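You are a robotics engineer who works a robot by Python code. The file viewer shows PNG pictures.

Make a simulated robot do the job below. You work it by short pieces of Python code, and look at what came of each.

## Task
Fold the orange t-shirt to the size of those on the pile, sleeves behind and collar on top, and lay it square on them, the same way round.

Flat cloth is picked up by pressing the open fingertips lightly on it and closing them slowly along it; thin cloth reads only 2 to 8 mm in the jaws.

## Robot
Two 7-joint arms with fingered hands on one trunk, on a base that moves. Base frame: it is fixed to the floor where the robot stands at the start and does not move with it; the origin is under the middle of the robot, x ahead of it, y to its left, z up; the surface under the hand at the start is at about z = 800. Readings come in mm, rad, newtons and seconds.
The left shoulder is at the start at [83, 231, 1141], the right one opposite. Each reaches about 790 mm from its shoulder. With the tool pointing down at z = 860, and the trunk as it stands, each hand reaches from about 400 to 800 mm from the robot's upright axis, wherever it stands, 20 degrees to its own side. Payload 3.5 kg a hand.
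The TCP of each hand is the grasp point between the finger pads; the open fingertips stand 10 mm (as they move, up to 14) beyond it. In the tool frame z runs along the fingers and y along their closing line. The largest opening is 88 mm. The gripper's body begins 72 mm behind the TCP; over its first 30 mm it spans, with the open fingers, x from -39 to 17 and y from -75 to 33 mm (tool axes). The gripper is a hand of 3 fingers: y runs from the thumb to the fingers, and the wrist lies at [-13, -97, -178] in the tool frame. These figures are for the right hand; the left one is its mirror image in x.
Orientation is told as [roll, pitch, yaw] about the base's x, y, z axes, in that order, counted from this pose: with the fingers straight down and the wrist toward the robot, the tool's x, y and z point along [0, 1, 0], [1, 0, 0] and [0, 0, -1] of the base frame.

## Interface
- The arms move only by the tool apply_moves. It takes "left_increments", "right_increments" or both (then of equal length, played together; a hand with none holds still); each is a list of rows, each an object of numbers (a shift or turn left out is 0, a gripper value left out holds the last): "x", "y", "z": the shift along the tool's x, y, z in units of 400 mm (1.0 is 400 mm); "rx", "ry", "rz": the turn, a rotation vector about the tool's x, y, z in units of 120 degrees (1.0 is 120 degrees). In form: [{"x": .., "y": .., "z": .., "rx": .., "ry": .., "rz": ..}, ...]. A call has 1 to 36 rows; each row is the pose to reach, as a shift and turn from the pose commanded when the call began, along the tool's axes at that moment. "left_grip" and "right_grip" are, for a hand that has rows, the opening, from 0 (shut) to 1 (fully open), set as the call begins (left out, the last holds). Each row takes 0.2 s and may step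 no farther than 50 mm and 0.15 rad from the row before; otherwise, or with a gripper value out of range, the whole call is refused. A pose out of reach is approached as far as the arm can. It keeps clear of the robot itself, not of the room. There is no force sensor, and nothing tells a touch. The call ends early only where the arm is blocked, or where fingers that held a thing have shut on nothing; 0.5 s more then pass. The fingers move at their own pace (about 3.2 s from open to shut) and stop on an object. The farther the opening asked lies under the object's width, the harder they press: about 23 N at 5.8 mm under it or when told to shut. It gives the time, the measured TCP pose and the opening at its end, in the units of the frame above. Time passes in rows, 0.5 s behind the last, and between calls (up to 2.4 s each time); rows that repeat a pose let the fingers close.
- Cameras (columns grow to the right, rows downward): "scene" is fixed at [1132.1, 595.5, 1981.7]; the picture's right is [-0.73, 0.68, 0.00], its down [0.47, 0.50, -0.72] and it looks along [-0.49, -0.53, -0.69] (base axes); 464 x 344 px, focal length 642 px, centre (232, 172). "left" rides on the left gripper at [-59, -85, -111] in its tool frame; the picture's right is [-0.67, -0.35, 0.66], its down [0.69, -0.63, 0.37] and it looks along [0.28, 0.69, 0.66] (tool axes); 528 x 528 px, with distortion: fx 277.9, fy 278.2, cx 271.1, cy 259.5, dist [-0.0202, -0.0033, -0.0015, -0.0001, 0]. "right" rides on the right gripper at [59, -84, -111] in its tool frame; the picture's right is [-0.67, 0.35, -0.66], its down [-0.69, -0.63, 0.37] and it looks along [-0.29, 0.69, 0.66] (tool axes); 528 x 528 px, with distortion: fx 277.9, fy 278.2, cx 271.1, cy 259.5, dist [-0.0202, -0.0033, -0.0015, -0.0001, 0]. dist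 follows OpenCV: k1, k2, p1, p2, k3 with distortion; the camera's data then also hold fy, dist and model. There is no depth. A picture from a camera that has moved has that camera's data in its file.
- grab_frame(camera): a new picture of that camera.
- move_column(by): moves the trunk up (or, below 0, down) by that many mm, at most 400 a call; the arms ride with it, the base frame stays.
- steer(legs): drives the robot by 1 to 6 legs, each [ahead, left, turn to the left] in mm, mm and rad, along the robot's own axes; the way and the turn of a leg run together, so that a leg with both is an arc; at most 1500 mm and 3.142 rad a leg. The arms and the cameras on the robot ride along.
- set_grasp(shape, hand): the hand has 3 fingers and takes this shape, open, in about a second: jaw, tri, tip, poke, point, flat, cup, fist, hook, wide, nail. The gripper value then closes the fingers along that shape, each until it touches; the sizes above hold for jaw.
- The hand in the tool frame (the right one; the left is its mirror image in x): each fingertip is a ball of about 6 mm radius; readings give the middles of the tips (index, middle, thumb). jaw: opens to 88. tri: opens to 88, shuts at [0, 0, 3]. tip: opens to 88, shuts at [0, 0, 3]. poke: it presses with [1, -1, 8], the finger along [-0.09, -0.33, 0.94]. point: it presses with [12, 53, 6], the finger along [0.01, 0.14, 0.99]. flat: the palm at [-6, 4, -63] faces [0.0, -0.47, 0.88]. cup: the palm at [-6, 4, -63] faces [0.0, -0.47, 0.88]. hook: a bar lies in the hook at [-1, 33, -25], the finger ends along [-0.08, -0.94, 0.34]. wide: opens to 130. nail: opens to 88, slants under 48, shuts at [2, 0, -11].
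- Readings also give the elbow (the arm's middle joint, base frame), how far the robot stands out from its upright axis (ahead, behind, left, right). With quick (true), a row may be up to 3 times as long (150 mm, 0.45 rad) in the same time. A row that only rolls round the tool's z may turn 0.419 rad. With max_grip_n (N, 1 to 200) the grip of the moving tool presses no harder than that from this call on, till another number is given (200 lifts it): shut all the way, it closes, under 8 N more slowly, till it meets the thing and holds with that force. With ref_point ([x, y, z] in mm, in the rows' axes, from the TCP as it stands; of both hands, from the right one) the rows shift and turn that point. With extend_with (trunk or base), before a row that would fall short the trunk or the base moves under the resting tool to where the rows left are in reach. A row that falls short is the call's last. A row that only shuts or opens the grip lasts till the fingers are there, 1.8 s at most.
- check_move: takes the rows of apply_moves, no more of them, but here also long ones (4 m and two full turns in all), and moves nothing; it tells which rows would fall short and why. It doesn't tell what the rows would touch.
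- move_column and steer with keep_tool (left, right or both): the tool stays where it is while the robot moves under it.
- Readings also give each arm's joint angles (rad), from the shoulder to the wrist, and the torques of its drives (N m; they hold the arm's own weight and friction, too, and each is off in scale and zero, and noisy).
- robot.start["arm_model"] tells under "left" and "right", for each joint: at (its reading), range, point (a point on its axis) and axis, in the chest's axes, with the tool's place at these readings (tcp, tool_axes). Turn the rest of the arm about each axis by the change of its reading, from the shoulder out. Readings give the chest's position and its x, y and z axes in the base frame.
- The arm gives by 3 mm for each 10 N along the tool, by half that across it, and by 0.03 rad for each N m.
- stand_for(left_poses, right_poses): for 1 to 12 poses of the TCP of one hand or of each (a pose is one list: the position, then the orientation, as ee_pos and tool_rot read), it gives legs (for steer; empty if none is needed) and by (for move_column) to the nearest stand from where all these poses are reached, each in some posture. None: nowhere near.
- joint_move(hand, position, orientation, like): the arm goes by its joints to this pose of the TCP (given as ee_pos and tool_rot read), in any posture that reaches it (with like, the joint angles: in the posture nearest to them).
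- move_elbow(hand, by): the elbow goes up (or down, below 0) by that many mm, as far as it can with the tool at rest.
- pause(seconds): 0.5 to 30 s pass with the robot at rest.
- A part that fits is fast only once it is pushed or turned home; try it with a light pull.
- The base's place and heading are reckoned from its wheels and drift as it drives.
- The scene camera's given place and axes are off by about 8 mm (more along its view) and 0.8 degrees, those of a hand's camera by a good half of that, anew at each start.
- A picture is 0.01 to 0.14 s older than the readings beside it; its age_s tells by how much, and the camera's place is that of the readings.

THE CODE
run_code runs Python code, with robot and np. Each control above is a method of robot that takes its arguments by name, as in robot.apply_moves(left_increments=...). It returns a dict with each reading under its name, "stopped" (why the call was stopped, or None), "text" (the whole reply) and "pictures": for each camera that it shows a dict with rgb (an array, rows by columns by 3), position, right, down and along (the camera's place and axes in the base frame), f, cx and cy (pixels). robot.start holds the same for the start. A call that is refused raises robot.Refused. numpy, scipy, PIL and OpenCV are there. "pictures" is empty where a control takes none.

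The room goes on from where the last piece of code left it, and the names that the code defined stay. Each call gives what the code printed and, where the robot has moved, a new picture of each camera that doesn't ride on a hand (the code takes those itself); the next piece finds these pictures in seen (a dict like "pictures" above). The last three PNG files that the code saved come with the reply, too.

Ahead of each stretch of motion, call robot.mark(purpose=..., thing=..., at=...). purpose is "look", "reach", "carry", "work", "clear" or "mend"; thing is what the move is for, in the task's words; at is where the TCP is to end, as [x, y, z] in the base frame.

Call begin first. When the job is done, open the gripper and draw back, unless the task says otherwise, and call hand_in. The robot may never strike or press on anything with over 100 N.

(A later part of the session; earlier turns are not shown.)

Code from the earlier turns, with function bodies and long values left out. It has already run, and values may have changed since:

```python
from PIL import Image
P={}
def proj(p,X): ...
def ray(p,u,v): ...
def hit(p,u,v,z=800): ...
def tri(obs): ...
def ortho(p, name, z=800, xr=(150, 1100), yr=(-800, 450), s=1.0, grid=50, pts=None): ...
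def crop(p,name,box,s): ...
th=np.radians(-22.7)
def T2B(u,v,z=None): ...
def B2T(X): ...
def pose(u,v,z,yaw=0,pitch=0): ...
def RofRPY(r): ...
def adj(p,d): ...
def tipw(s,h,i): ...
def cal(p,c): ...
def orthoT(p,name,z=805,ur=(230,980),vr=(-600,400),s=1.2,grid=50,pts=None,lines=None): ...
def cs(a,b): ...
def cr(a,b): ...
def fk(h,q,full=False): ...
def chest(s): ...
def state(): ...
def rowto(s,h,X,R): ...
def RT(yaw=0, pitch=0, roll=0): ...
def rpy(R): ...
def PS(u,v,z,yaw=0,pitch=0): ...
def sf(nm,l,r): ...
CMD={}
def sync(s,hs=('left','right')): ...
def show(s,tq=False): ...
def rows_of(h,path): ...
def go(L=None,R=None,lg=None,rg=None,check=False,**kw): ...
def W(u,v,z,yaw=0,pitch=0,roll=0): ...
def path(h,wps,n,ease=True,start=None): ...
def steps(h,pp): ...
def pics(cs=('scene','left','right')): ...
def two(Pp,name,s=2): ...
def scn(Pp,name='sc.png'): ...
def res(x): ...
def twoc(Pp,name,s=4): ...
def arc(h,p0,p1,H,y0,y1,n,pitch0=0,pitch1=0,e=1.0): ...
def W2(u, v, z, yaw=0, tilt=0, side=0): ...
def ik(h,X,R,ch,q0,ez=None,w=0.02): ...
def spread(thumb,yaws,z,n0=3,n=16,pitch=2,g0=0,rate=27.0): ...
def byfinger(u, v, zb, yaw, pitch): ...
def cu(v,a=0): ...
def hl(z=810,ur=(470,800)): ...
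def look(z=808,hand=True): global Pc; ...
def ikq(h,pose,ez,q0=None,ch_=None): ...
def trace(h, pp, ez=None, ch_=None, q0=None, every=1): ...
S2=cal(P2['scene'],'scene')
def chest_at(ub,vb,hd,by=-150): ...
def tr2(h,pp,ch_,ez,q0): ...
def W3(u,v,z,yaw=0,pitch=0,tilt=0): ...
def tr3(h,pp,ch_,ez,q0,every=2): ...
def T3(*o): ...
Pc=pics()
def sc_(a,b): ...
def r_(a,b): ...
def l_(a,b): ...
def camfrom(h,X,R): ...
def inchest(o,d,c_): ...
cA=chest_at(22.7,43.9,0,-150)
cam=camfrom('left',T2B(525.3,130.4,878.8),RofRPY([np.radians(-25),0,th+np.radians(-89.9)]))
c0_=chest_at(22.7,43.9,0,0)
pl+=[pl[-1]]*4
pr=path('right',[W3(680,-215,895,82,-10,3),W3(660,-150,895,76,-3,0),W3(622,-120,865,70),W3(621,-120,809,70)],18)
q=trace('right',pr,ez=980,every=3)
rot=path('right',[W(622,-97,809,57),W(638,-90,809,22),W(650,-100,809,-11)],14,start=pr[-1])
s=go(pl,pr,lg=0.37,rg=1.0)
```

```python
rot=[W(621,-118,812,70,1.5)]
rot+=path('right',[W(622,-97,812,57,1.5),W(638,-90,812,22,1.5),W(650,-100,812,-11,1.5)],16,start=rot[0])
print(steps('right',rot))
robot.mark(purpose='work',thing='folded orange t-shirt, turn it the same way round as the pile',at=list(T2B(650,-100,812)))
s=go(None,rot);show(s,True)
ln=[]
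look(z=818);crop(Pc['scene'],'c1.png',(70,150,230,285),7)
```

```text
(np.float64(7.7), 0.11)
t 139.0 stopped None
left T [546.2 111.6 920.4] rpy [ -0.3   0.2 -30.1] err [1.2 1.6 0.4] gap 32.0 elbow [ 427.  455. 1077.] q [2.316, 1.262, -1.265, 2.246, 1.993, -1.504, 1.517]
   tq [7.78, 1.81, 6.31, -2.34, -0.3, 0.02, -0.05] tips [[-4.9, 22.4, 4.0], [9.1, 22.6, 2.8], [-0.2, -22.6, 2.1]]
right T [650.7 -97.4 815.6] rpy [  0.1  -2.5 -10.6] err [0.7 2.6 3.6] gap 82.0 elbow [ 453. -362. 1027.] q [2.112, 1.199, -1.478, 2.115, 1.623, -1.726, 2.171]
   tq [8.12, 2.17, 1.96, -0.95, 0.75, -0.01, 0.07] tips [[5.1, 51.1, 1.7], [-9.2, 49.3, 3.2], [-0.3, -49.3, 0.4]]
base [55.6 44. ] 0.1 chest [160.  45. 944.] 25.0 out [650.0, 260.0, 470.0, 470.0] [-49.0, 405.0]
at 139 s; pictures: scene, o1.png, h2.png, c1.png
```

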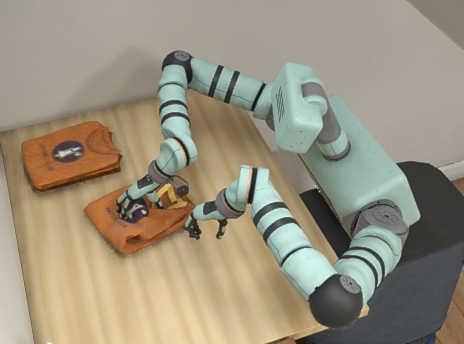

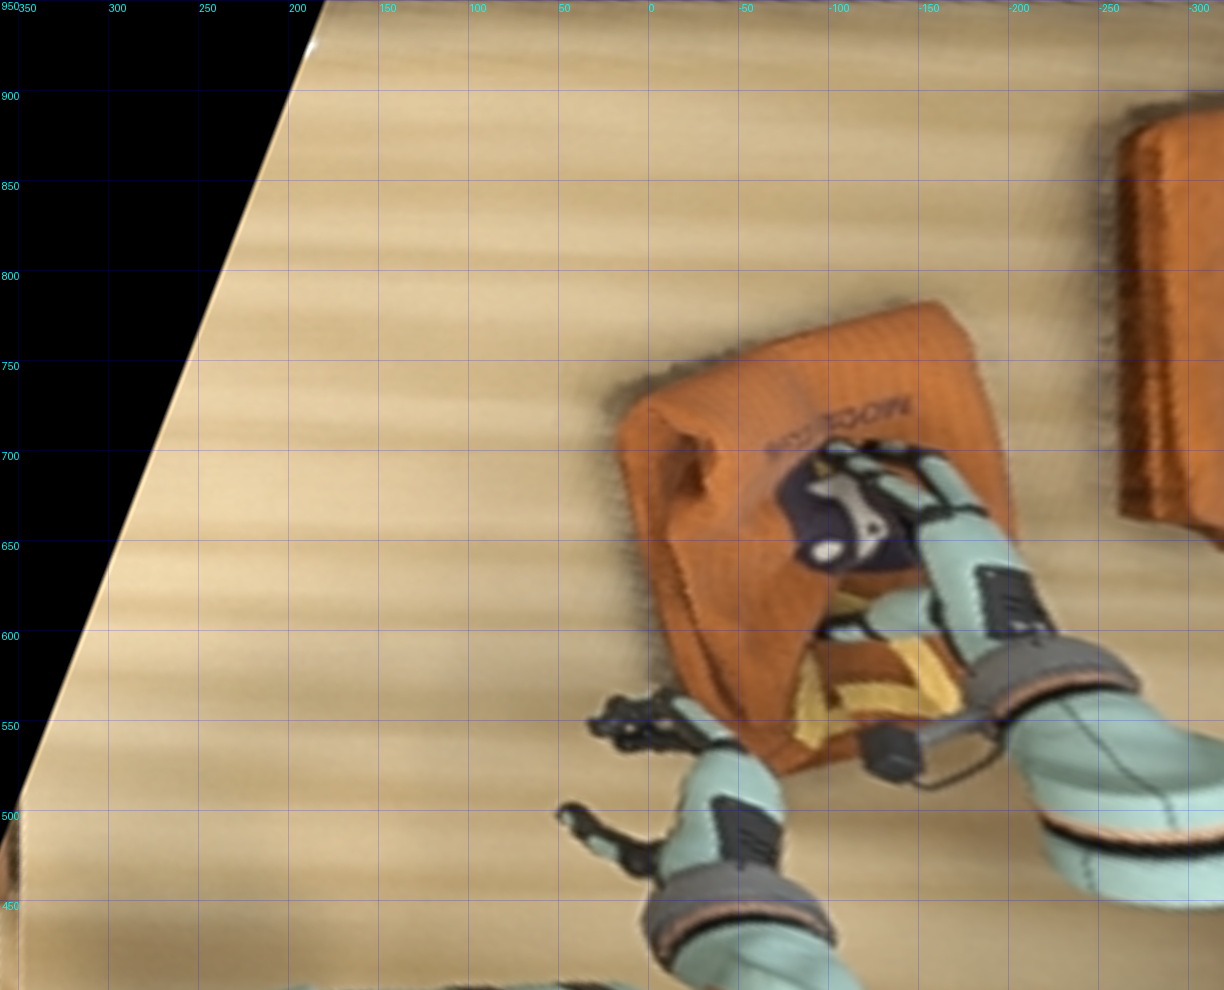

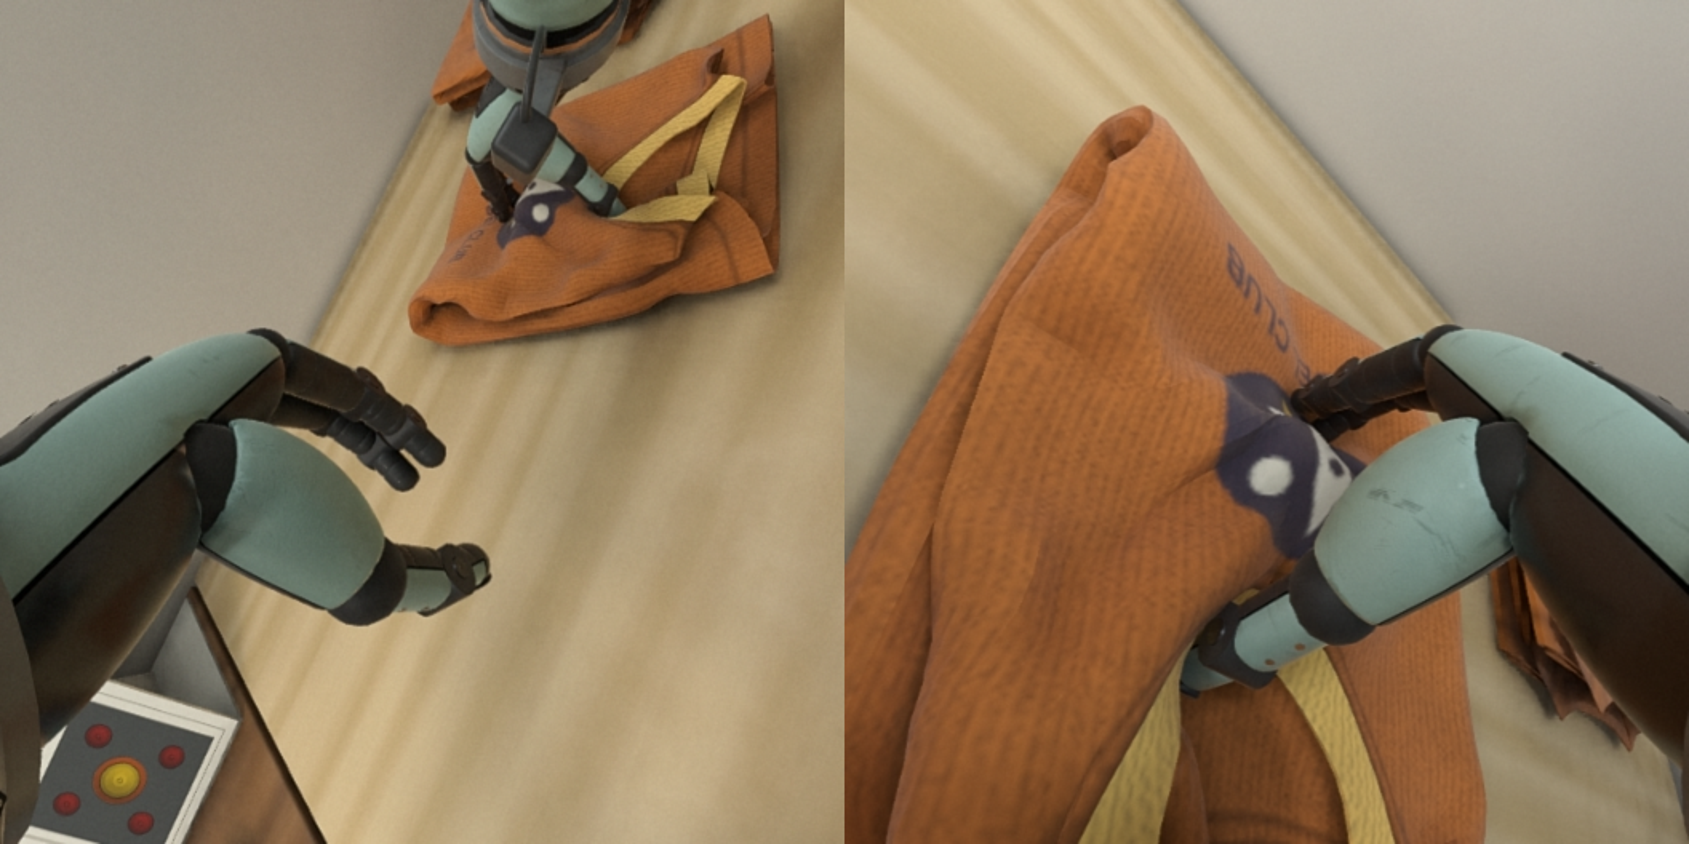

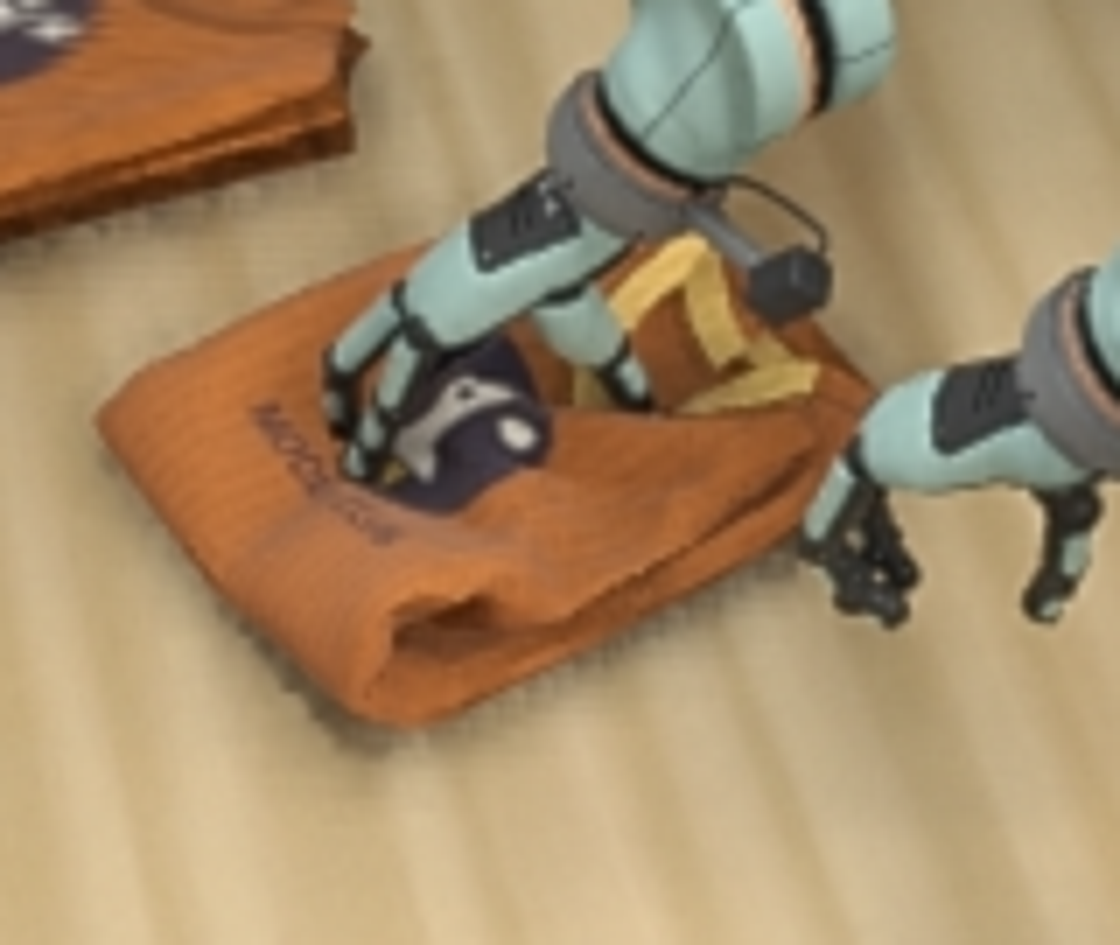

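```python
pr=path('right',[W(646,-101,832,-6,0),W(635,-125,872,2,0),W(612,-188,885,15,0)],13)
pl=path('left',[W(560,50,915,-15),W(572,-50,885,5)],10);pl=[CMD['left']]*3+pl
print(steps('left',pl),steps('right',pr));trace('left',pl,every=4);trace('right',pr,every=4)
o=go(pl,pr,check=True)
c_=chest_at(55,15,-18)
print(tr2('left',[pl[-1],W(569,-60,812,10),W(569,-60,812,0)],c_,1030,s['left_joint angles'])[1],tr2('right',[pr[-1],W(611,-190,812,17)],c_,1030,s['right_joint angles'])[1])
```

```text
(np.float64(21.4), 0.076) (np.float64(14.9), 0.045)
left max err 0 least margin 0.26 joint 4 row 0 elbow v 240.0 454.0 z 1077.0 end q [ 2.41  0.51 -1.39  1.74  2.03 -2.02  2.5 ]
right max err 0 least margin 0.34 joint 4 row 12 elbow v -452.0 -365.0 z 1027.0 end q [ 1.94  1.66 -1.14  2.18  1.89 -1.41  1.22]
check: every row is in reach
[(0.0, 0.03, 7, [571, 223, 1030]), (3.4, 0.03, 7, [572, 204, 1031]), (0.0, 0.25, 7, [571, 219, 1030])] [(0.0, 0.67, 4, [351, -454, 1030]), (0.0, 0.6, 4, [349, -456, 1030])]
at 139 s; pictures: scene
```

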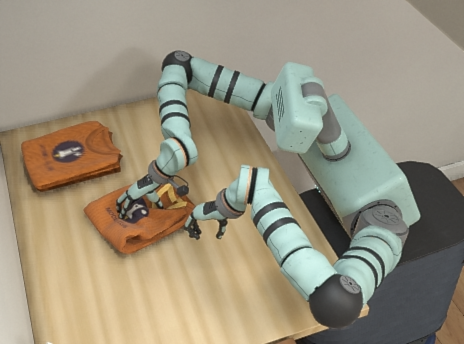

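```python
robot.mark(purpose='reach',thing='folded orange t-shirt, both shoulder corners',at=list(T2B(611,-190,812)))
s=go(pl,pr,rg=0.37);show(s,True);Pc=pics()
S=cal(Pc['scene'],'scene');Rr=cal(Pc['right'],'right');Ll=cal(Pc['left'],'left')
two(Pc,'h2.png',1.6);crop(Pc['scene'],'c1.png',(70,150,230,285),7)
ims=[orthoT(c,None,z=820,ur=(480,810),vr=(-270,50),s=1.9,grid=20) for c in (Ll,S,Rr)]
Image.fromarray(np.hstack([np.array(a) for a in ims])).save('o2.png')
```

```text
!! time: 141.0
left_ee_pos: [535.3, -179.7, 914.5]
left_tool_rot: [0.005, 0.005, -0.625]
left_finger_gap: 32.0
left_shape: jaw
left_fingertips: [[-4.9, 22.4, 4.0], [9.1, 22.6, 2.8], [-0.2, -22.6, 2.1]]
left_joint angles: [2.487, 0.939, -1.44, 2.073, 1.972, -1.662, 2.002]
left_joint torques: [8.26, 2.98, 6.45, -2.19, -0.44, -0.05, 0.0]
left_elbow: [564.0, 157.0, 1112.0]
right_ee_pos: [529.5, -368.8, 876.2]
right_tool_rot: [0.002, -0.007, -0.311]
right_finger_gap: 31.7
right_shape: jaw
right_fingertips: [[5.7, 22.5, 3.4], [-8.8, 21.6, 3.4], [-0.5, -22.6, 1.9]]
right_joint angles: [2.119, 1.438, -1.314, 2.154, 1.798, -1.573, 1.649]
right_joint torques: [9.82, 1.37, 4.91, -1.76, -0.19, 0.05, 0.03]
right_elbow: [210.0, -534.0, 1040.0]
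left joints allow a turn about the tool's z of: [2.094, -1.222]
right joints allow a turn about the tool's z of: [1.745, -1.92]
trunk travel left (down, up): [-48.0, 407.0]
robot x, y, heading: [68.3, 19.1, -0.394]
stands out: [620.0, 260.0, 370.0, 520.0]
chest position: [164.5, -22.4, 944.2]
chest axes: [[0.836, -0.3486, -0.4237], [0.3856, 0.9226, 0.0019], [0.3903, -0.165, 0.9058]]
stopped in row 8 (right hand): the held thing left the tool; the commanded pose is now the measured one
t 141.0 stopped stopped in row 8 (right hand): the held thing left the tool; the commanded pose is now the measured one
left T [563.2  40.8 914.5] rpy [  0.3   0.3 -13.1] err [-8.8 90.8 29.5] gap 32.0 elbow [ 460.  362. 1112.] q [2.487, 0.939, -1.44, 2.073, 1.972, -1.662, 2.002]
   tq [8.26, 2.98, 6.45, -2.19, -0.44, -0.05, 0.0] tips [[-4.9, 22.4, 4.0], [9.1, 22.6, 2.8], [-0.2, -22.6, 2.1]]
right T [ 630.8 -135.9  876.2] rpy [ 0.1 -0.4  4.9] err [18.8 52.1 -8.8] gap 31.7 elbow [ 400. -412. 1040.] q [2.119, 1.438, -1.314, 2.154, 1.798, -1.573, 1.649]
   tq [9.82, 1.37, 4.91, -1.76, -0.19, 0.05, 0.03] tips [[5.7, 22.5, 3.4], [-8.8, 21.6, 3.4], [-0.5, -22.6, 1.9]]
base [55.6 44. ] 0.1 chest [160.  43. 944.] 25.1 out [620.0, 260.0, 370.0, 520.0] [-48.0, 407.0]
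at 141 s; pictures: scene, h2.png, c1.png, o2.png
```

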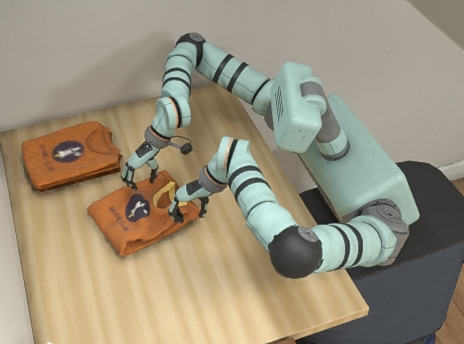

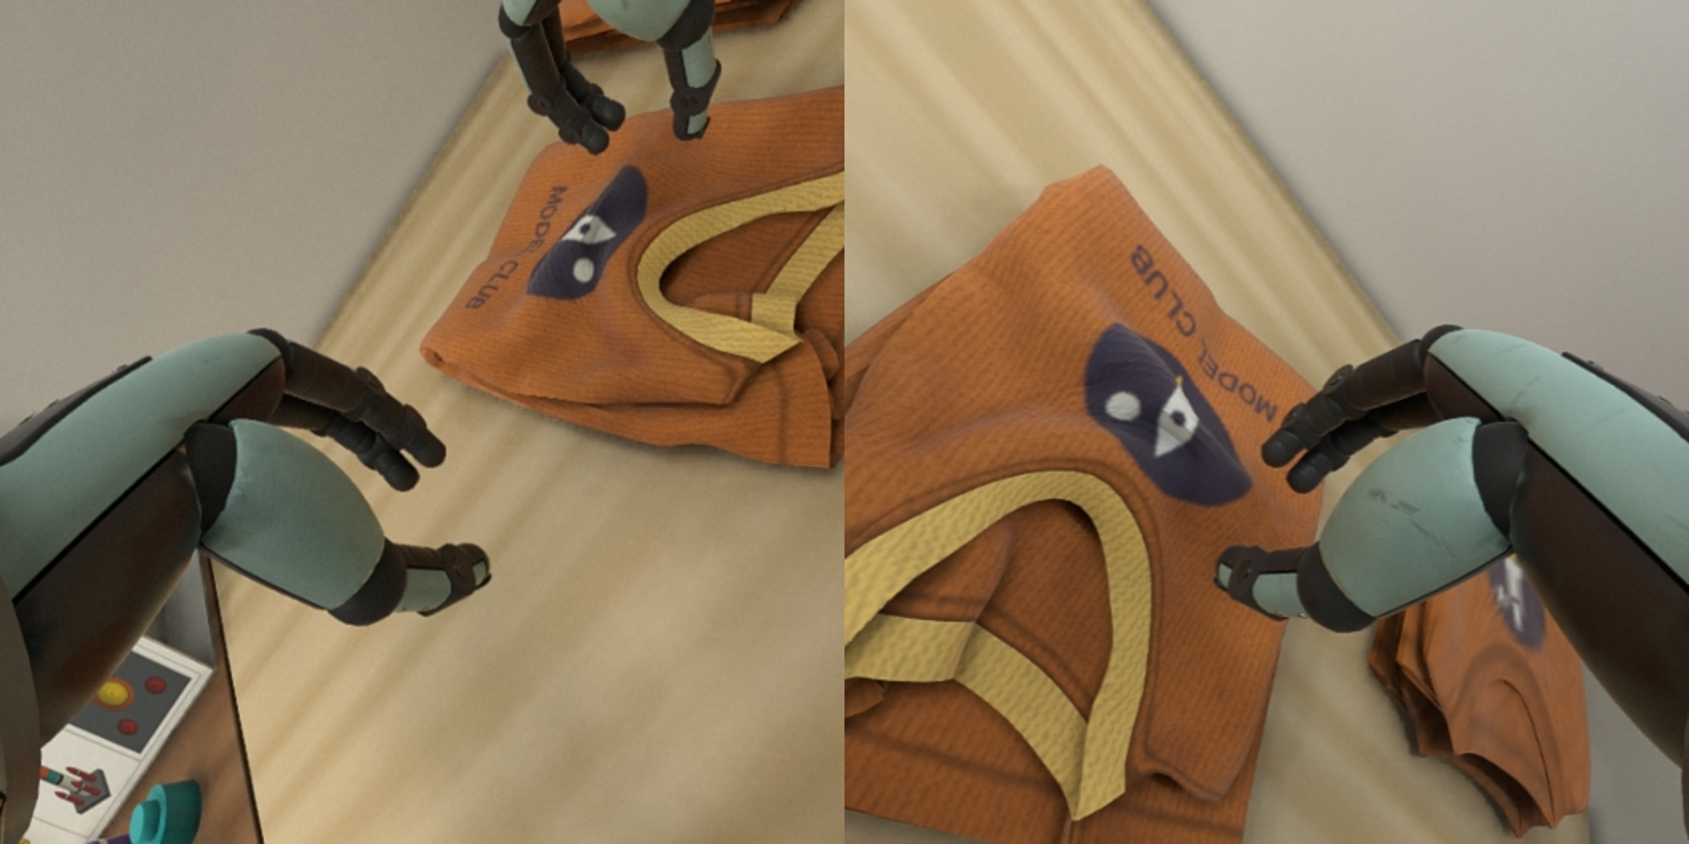

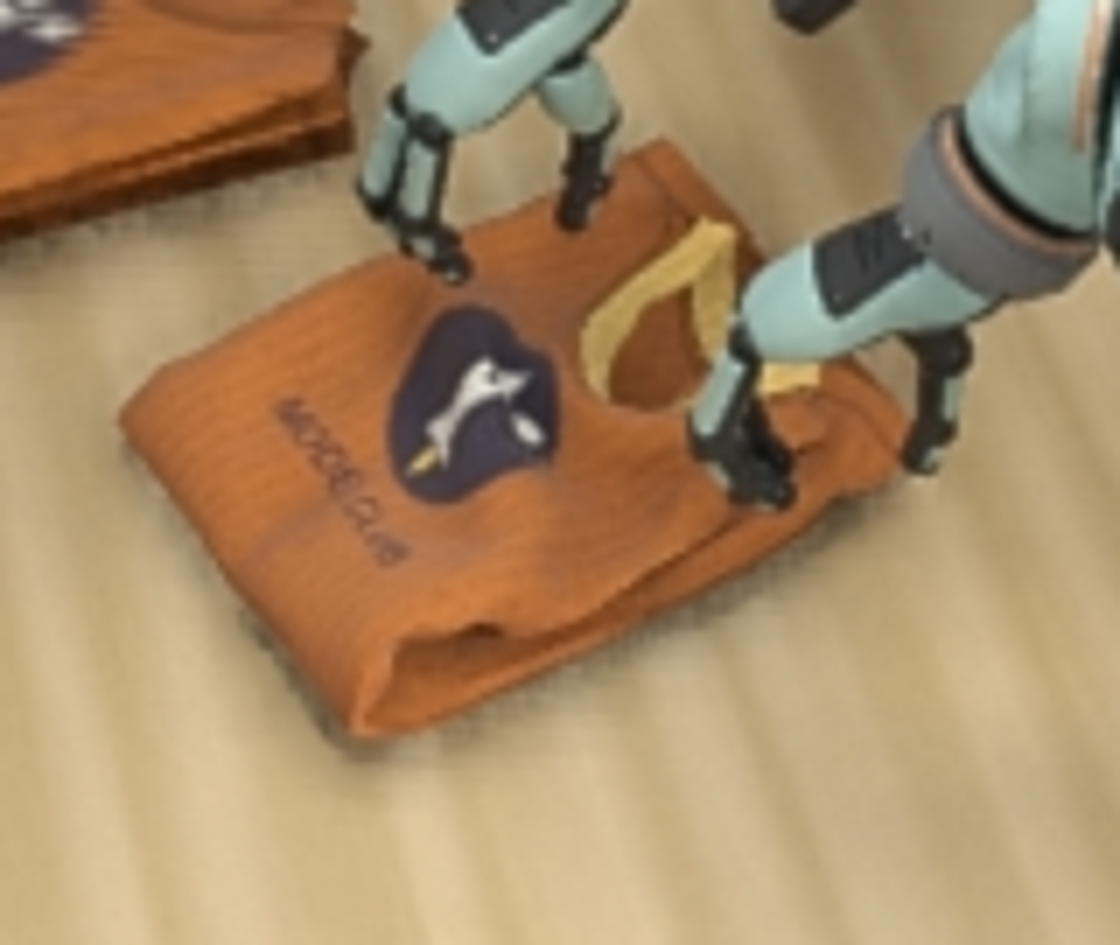

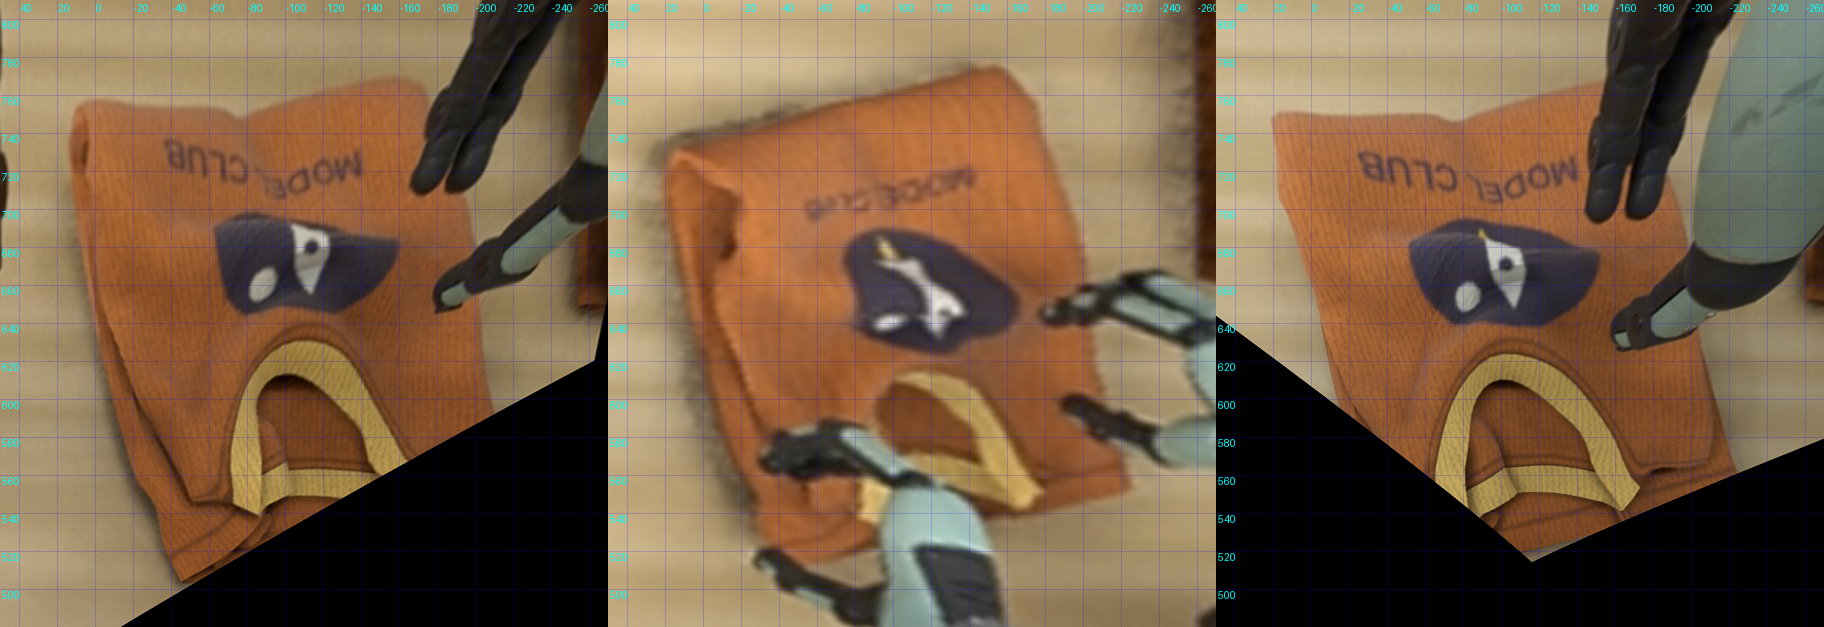

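```python
sync(s);ch=chest(s)
pl=path('left',[W(578,-35,885,5),W(583,-58,850,10),W(582,-56,828,10)],10)
pl+=path('left',[W(579,-42,823,10),W(578,-39,812.5,10)],5,start=pl[-1],ease=False)
pr=path('right',[W(610,-180,868,14),W(606,-184,840,15)],10)
pr+=path('right',[W(606,-184,812,15)],5,start=pr[-1])
print(steps('left',pl),steps('right',pr));trace('left',pl,ez=1040,every=4);trace('right',pr,ez=1010,every=4)
o=go(pl,pr,check=True)
if 'every row' in o['text']:
    robot.mark(purpose='reach',thing='folded orange t-shirt, both shoulder corners',at=list(T2B(606,-184,812)))
    s=go(pl,pr);show(s,True);Pc=pics();two(Pc,'h2.png',1.6);crop(Pc['scene'],'c1.png',(70,150,230,285),7)
```

```text
(np.float64(20.0), 0.066) (np.float64(10.2), 0.031)
left max err 0 least margin 0.36 joint 7 row 12 elbow v 224.0 342.0 z 1040.0 end q [ 2.3   0.48 -1.48  1.79  1.91 -1.99  2.64]
right max err 0 least margin 0.24 joint 4 row 14 elbow v -455.0 -420.0 z 1010.0 end q [ 1.82  1.65 -1.25  2.28  1.61 -1.24  1.29]
check: every row is in reach
t 144.4 stopped None
left T [577.7 -39.  816.8] rpy [-0.3 -0.5  9.9] err [-0.3  0.   4.3] gap 32.9 elbow [ 479.  226. 1100.] q [2.525, 0.478, -1.714, 1.801, 1.922, -1.674, 2.552]
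   tq [5.78, 3.0, 1.82, -0.45, 1.17, 0.2, -0.25] tips [[-5.7, 22.6, 3.0], [9.1, 22.6, 2.8], [-0.9, -22.8, 2.3]]
right T [ 605.5 -183.4  816.6] rpy [ 0.  -0.1 15.1] err [-0.5  0.6  4.6] gap 32.1 elbow [ 346. -454. 1016.] q [1.869, 1.656, -1.283, 2.276, 1.627, -1.239, 1.29]
   tq [4.04, 1.45, 1.12, -0.05, 0.79, -0.27, -0.11] tips [[4.7, 23.6, 3.1], [-8.8, 21.6, 3.4], [0.0, -21.5, 2.7]]
base [55.6 44. ] 0.1 chest [158.  43. 945.] 24.9 out [600.0, 260.0, 290.0, 570.0] [-48.0, 407.0]
at 144 s; pictures: scene, h2.png, c1.png
```

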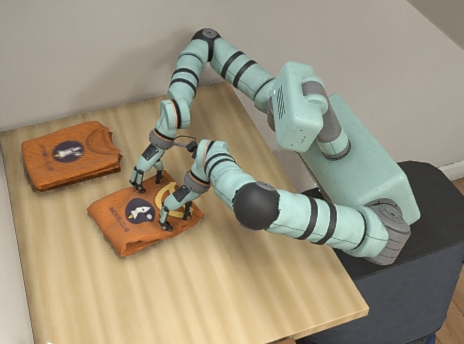

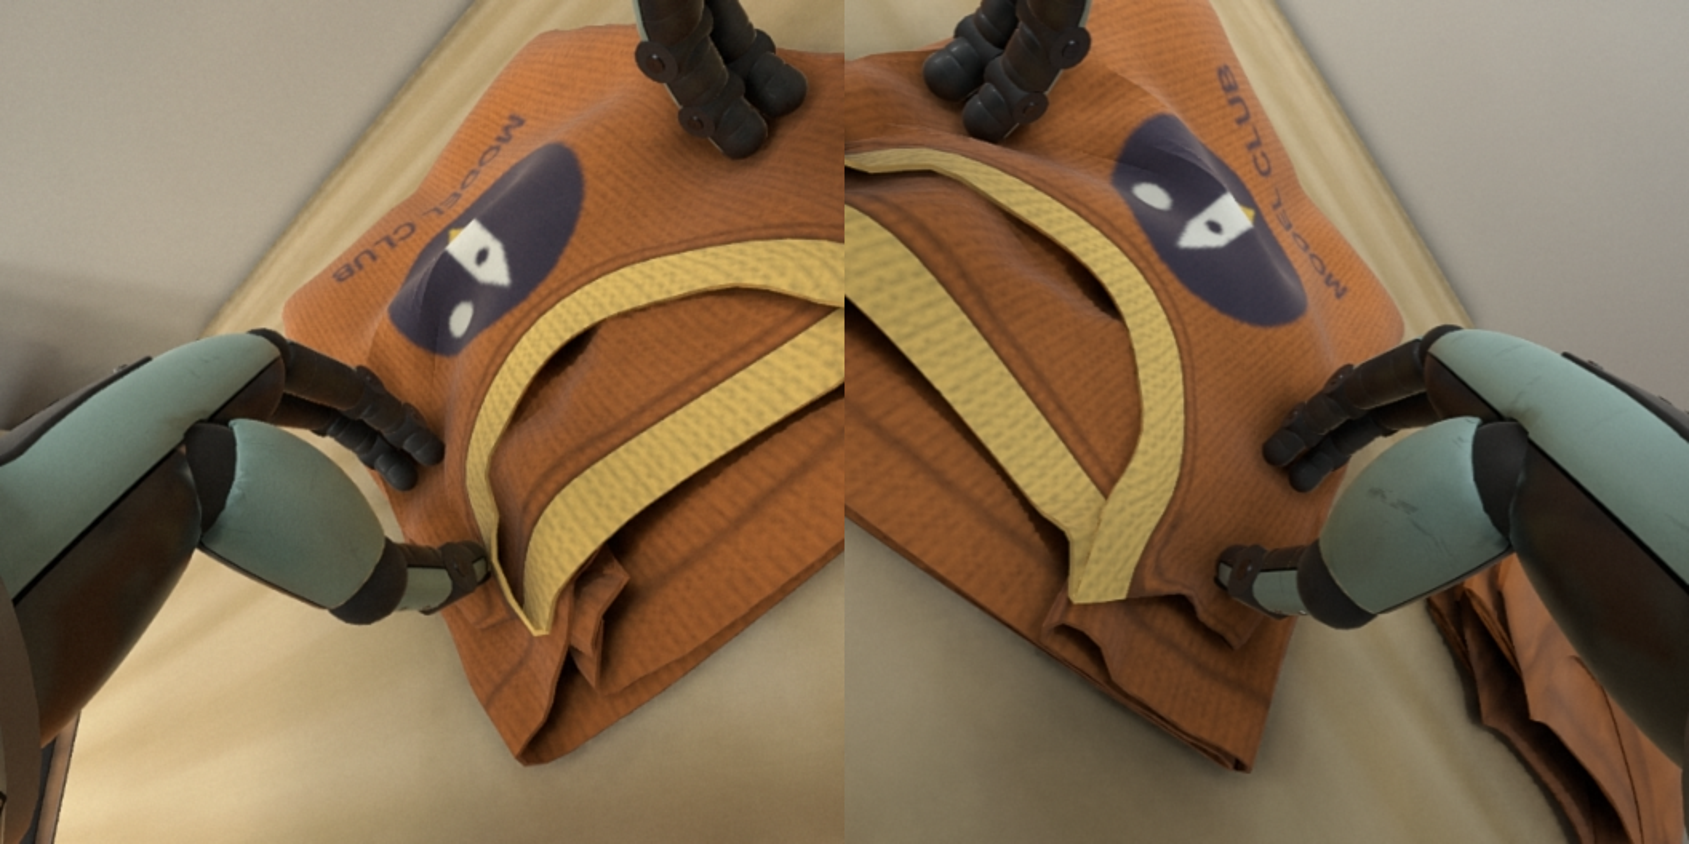

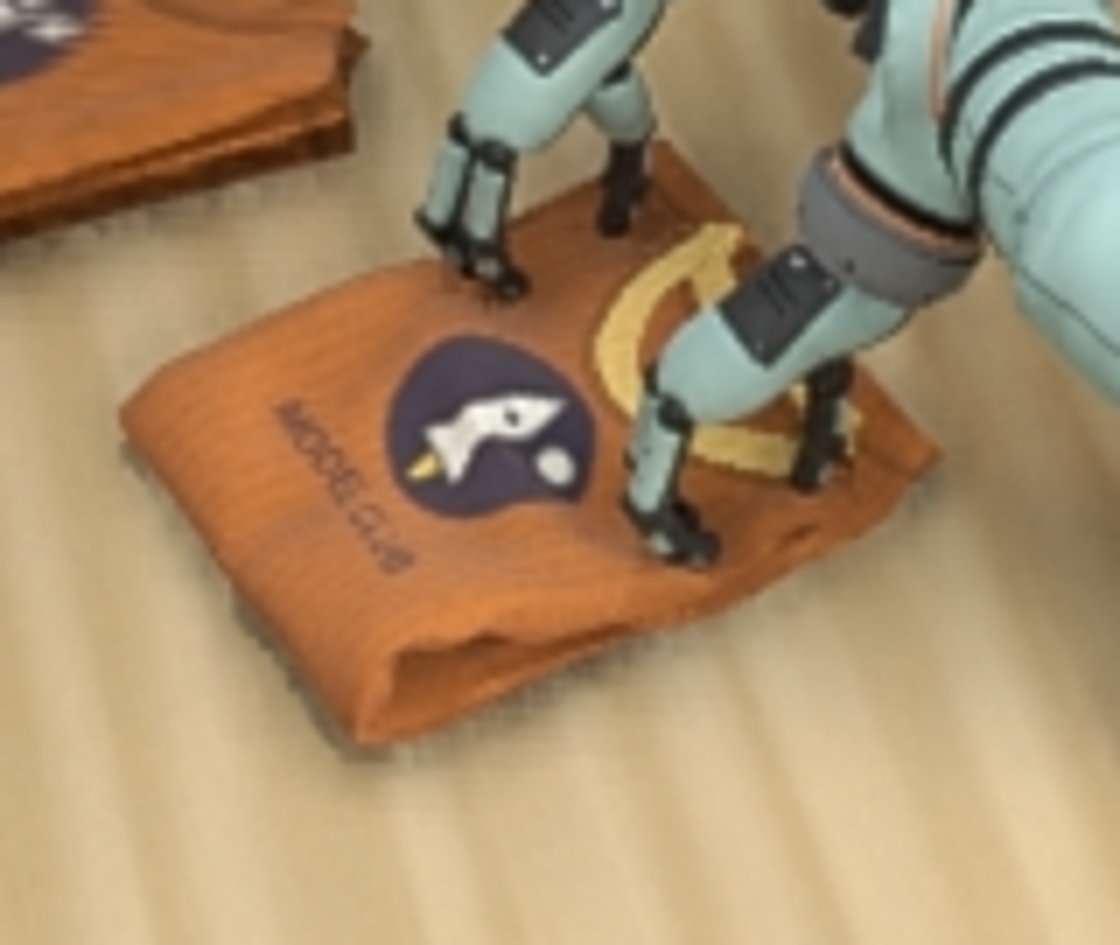

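```python
robot.mark(purpose='reach',thing='folded orange t-shirt, pinch all layers at the shoulders',at=list(T2B(620,-180,813)))
pl=path('left',[W(593,-36,812.5,10)],5,ease=False);pr=path('right',[W(620.5,-180,812.5,15)],5,ease=False)
s=go(pl+[pl[-1]]*2,pr+[pr[-1]]*2,lg=0,rg=0,max_grip_n=12);show(s,True)
Pc=pics();two(Pc,'h1.png',1.6)
if not s['stopped']:
    robot.mark(purpose='carry',thing='folded orange t-shirt, lift for the pile',at=list(T2B(735,-431,865)))
    pl=path('left',[W(596,-35,835,10,2),W(606,-33,868,8,8)],5);pr=path('right',[W(623,-179,835,15,2),W(632,-177,868,14,8)],5)
    s=go(pl,pr);show(s,True);Pc=pics();two(Pc,'h2.png',1.6);crop(Pc['scene'],'c1.png',(70,140,230,275),7)
```

```text
t 146.3 stopped None
left T [593.  -35.3 816.8] rpy [-0.1 -0.1  9.9] err [-0.   0.7  4.3] gap 6.8 elbow [ 483.  232. 1094.] q [2.503, 0.492, -1.71, 1.761, 1.909, -1.667, 2.496]
   tq [6.56, 2.77, 2.26, -0.56, 0.56, 0.09, -0.03] tips [[-3.9, 0.3, 2.4], [9.4, 2.0, 2.9], [0.2, -25.2, 3.0]]
right T [ 619.8 -178.5  817.3] rpy [-0.1  0.2 15.2] err [-0.7  1.5  4.8] gap 4.0 elbow [ 359. -447. 1013.] q [1.876, 1.607, -1.283, 2.218, 1.639, -1.253, 1.274]
   tq [4.93, 1.83, 1.53, -0.04, 0.54, -0.27, -0.01] tips [[5.3, -0.2, 1.8], [-9.6, 0.9, 3.8], [0.4, -22.7, 3.2]]
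base [55.6 44. ] 0.1 chest [158.  44. 944.] 24.9 out [600.0, 260.0, 290.0, 560.0] [-48.0, 407.0]
t 148.8 stopped None
left T [605.  -31.6 867.4] rpy [ 0.2 -8.   7.8] err [-1.   1.4 -0.6] gap 0.0 elbow [ 468.  239. 1120.] q [2.59, 0.534, -1.689, 1.791, 1.89, -1.74, 2.492]
   tq [9.37, 4.77, 5.82, -2.51, -0.44, -0.35, -0.02] tips [[-7.2, -3.2, 2.5], [8.7, -1.8, 3.2], [0.1, -14.9, 3.3]]
right T [ 631.8 -176.8  868.9] rpy [ 0.  -7.9 14.1] err [-0.2  0.2  0.9] gap 0.0 elbow [ 347. -451. 1024.] q [1.93, 1.653, -1.21, 2.239, 1.618, -1.253, 1.312]
   tq [7.83, 2.71, 5.0, -1.68, -0.26, 0.11, 0.01] tips [[2.5, 0.6, 3.3], [-10.0, -1.3, 3.4], [0.0, -13.3, 2.3]]
base [55.6 44. ] 0.1 chest [160.  43. 944.] 25.1 out [600.0, 260.0, 290.0, 560.0] [-48.0, 407.0]
at 149 s; pictures: scene, h1.png, h2.png, c1.png
```

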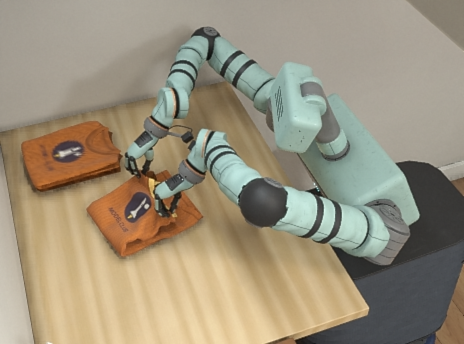

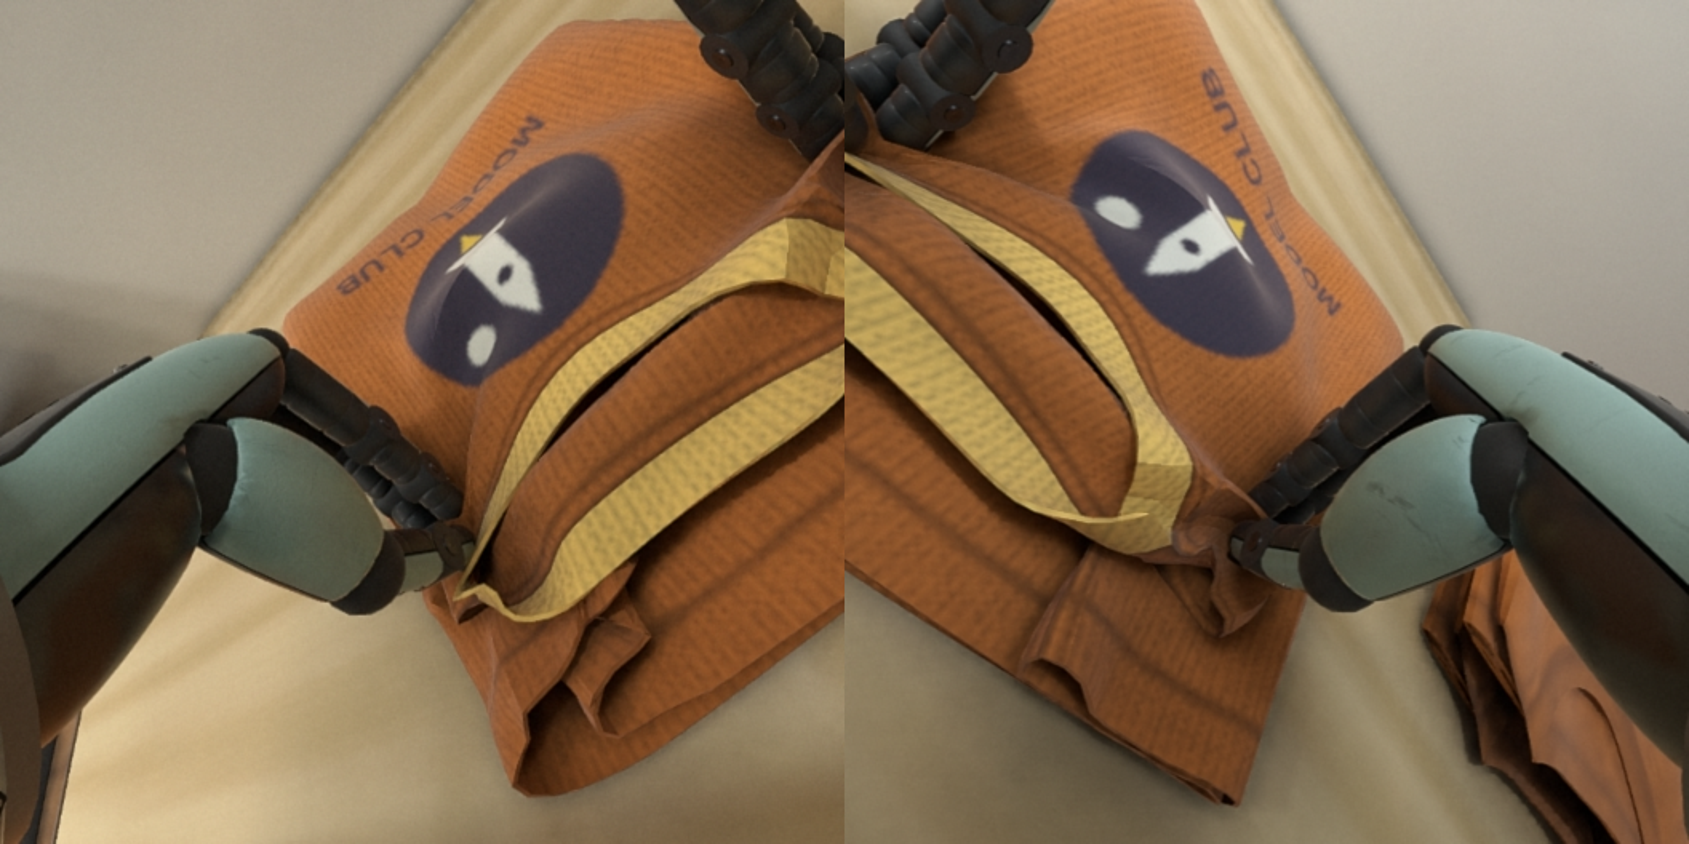

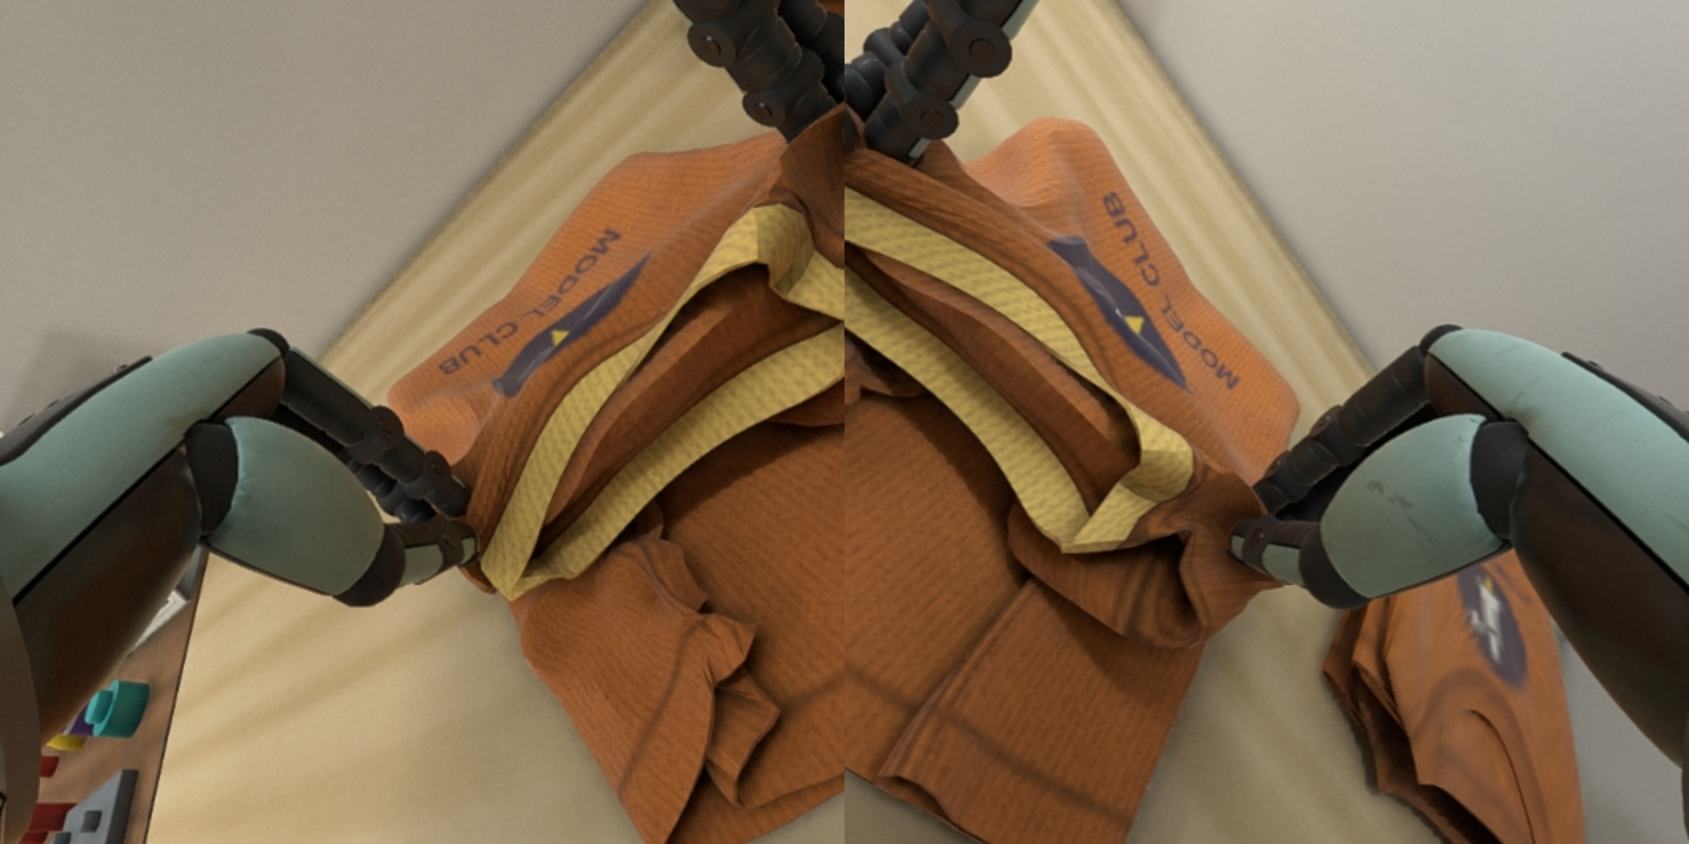

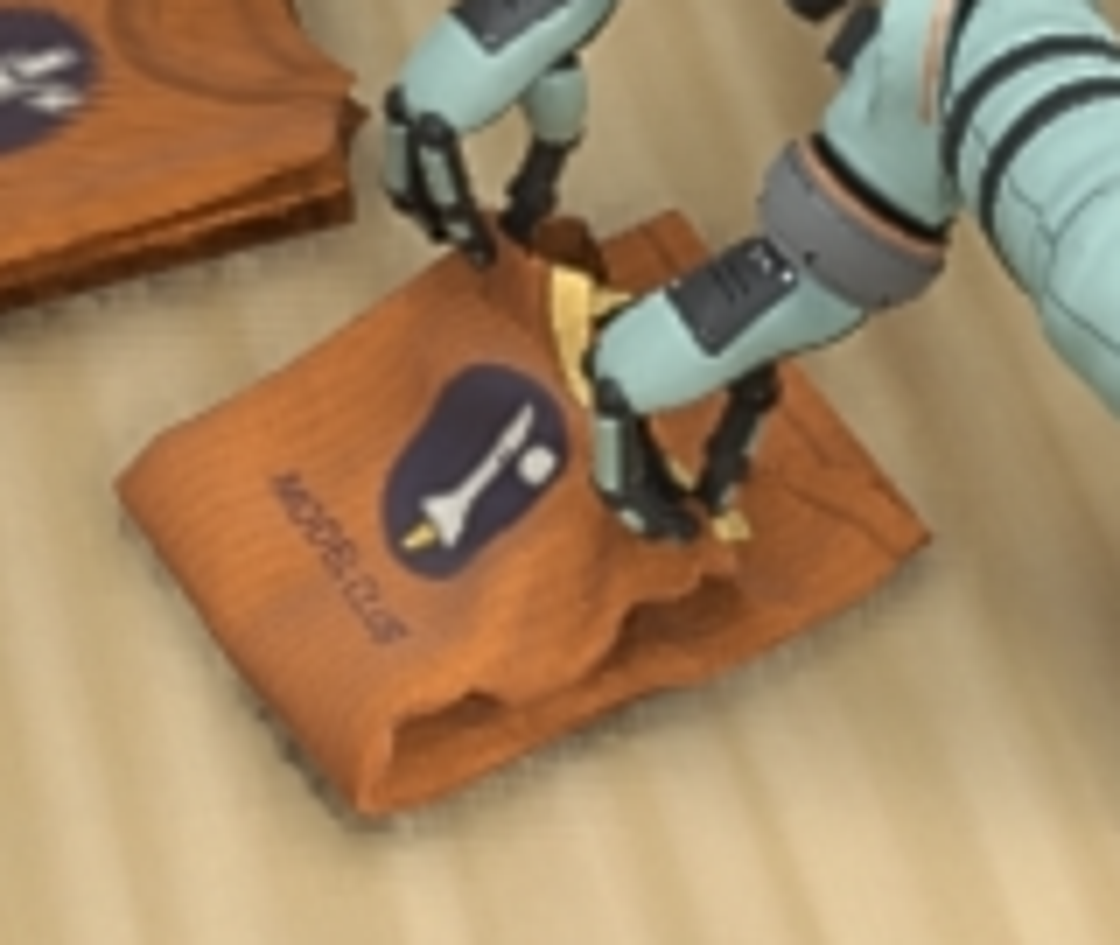

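```python
Pc=pics();S=cal(Pc['scene'],'scene');Rr=cal(Pc['right'],'right');Ll=cal(Pc['left'],'left')
tp=[B2T(tipw(s,h,i)) for h in ('left','right') for i in range(3)];print(np.round(tp))
ims=[orthoT(c,None,z=810,ur=(480,810),vr=(-270,50),s=1.9,grid=20,pts=tp) for c in (Ll,S,Rr)]
Image.fromarray(np.hstack([np.array(a) for a in ims])).save('o2.png')
```

```text
[[ 603.  -39.  864.]
 [ 602.  -23.  864.]
 [ 591.  -33.  862.]
 [ 632. -174.  866.]
 [ 633. -187.  865.]
 [ 619. -180.  865.]]
at 149 s; pictures: o2.png
```

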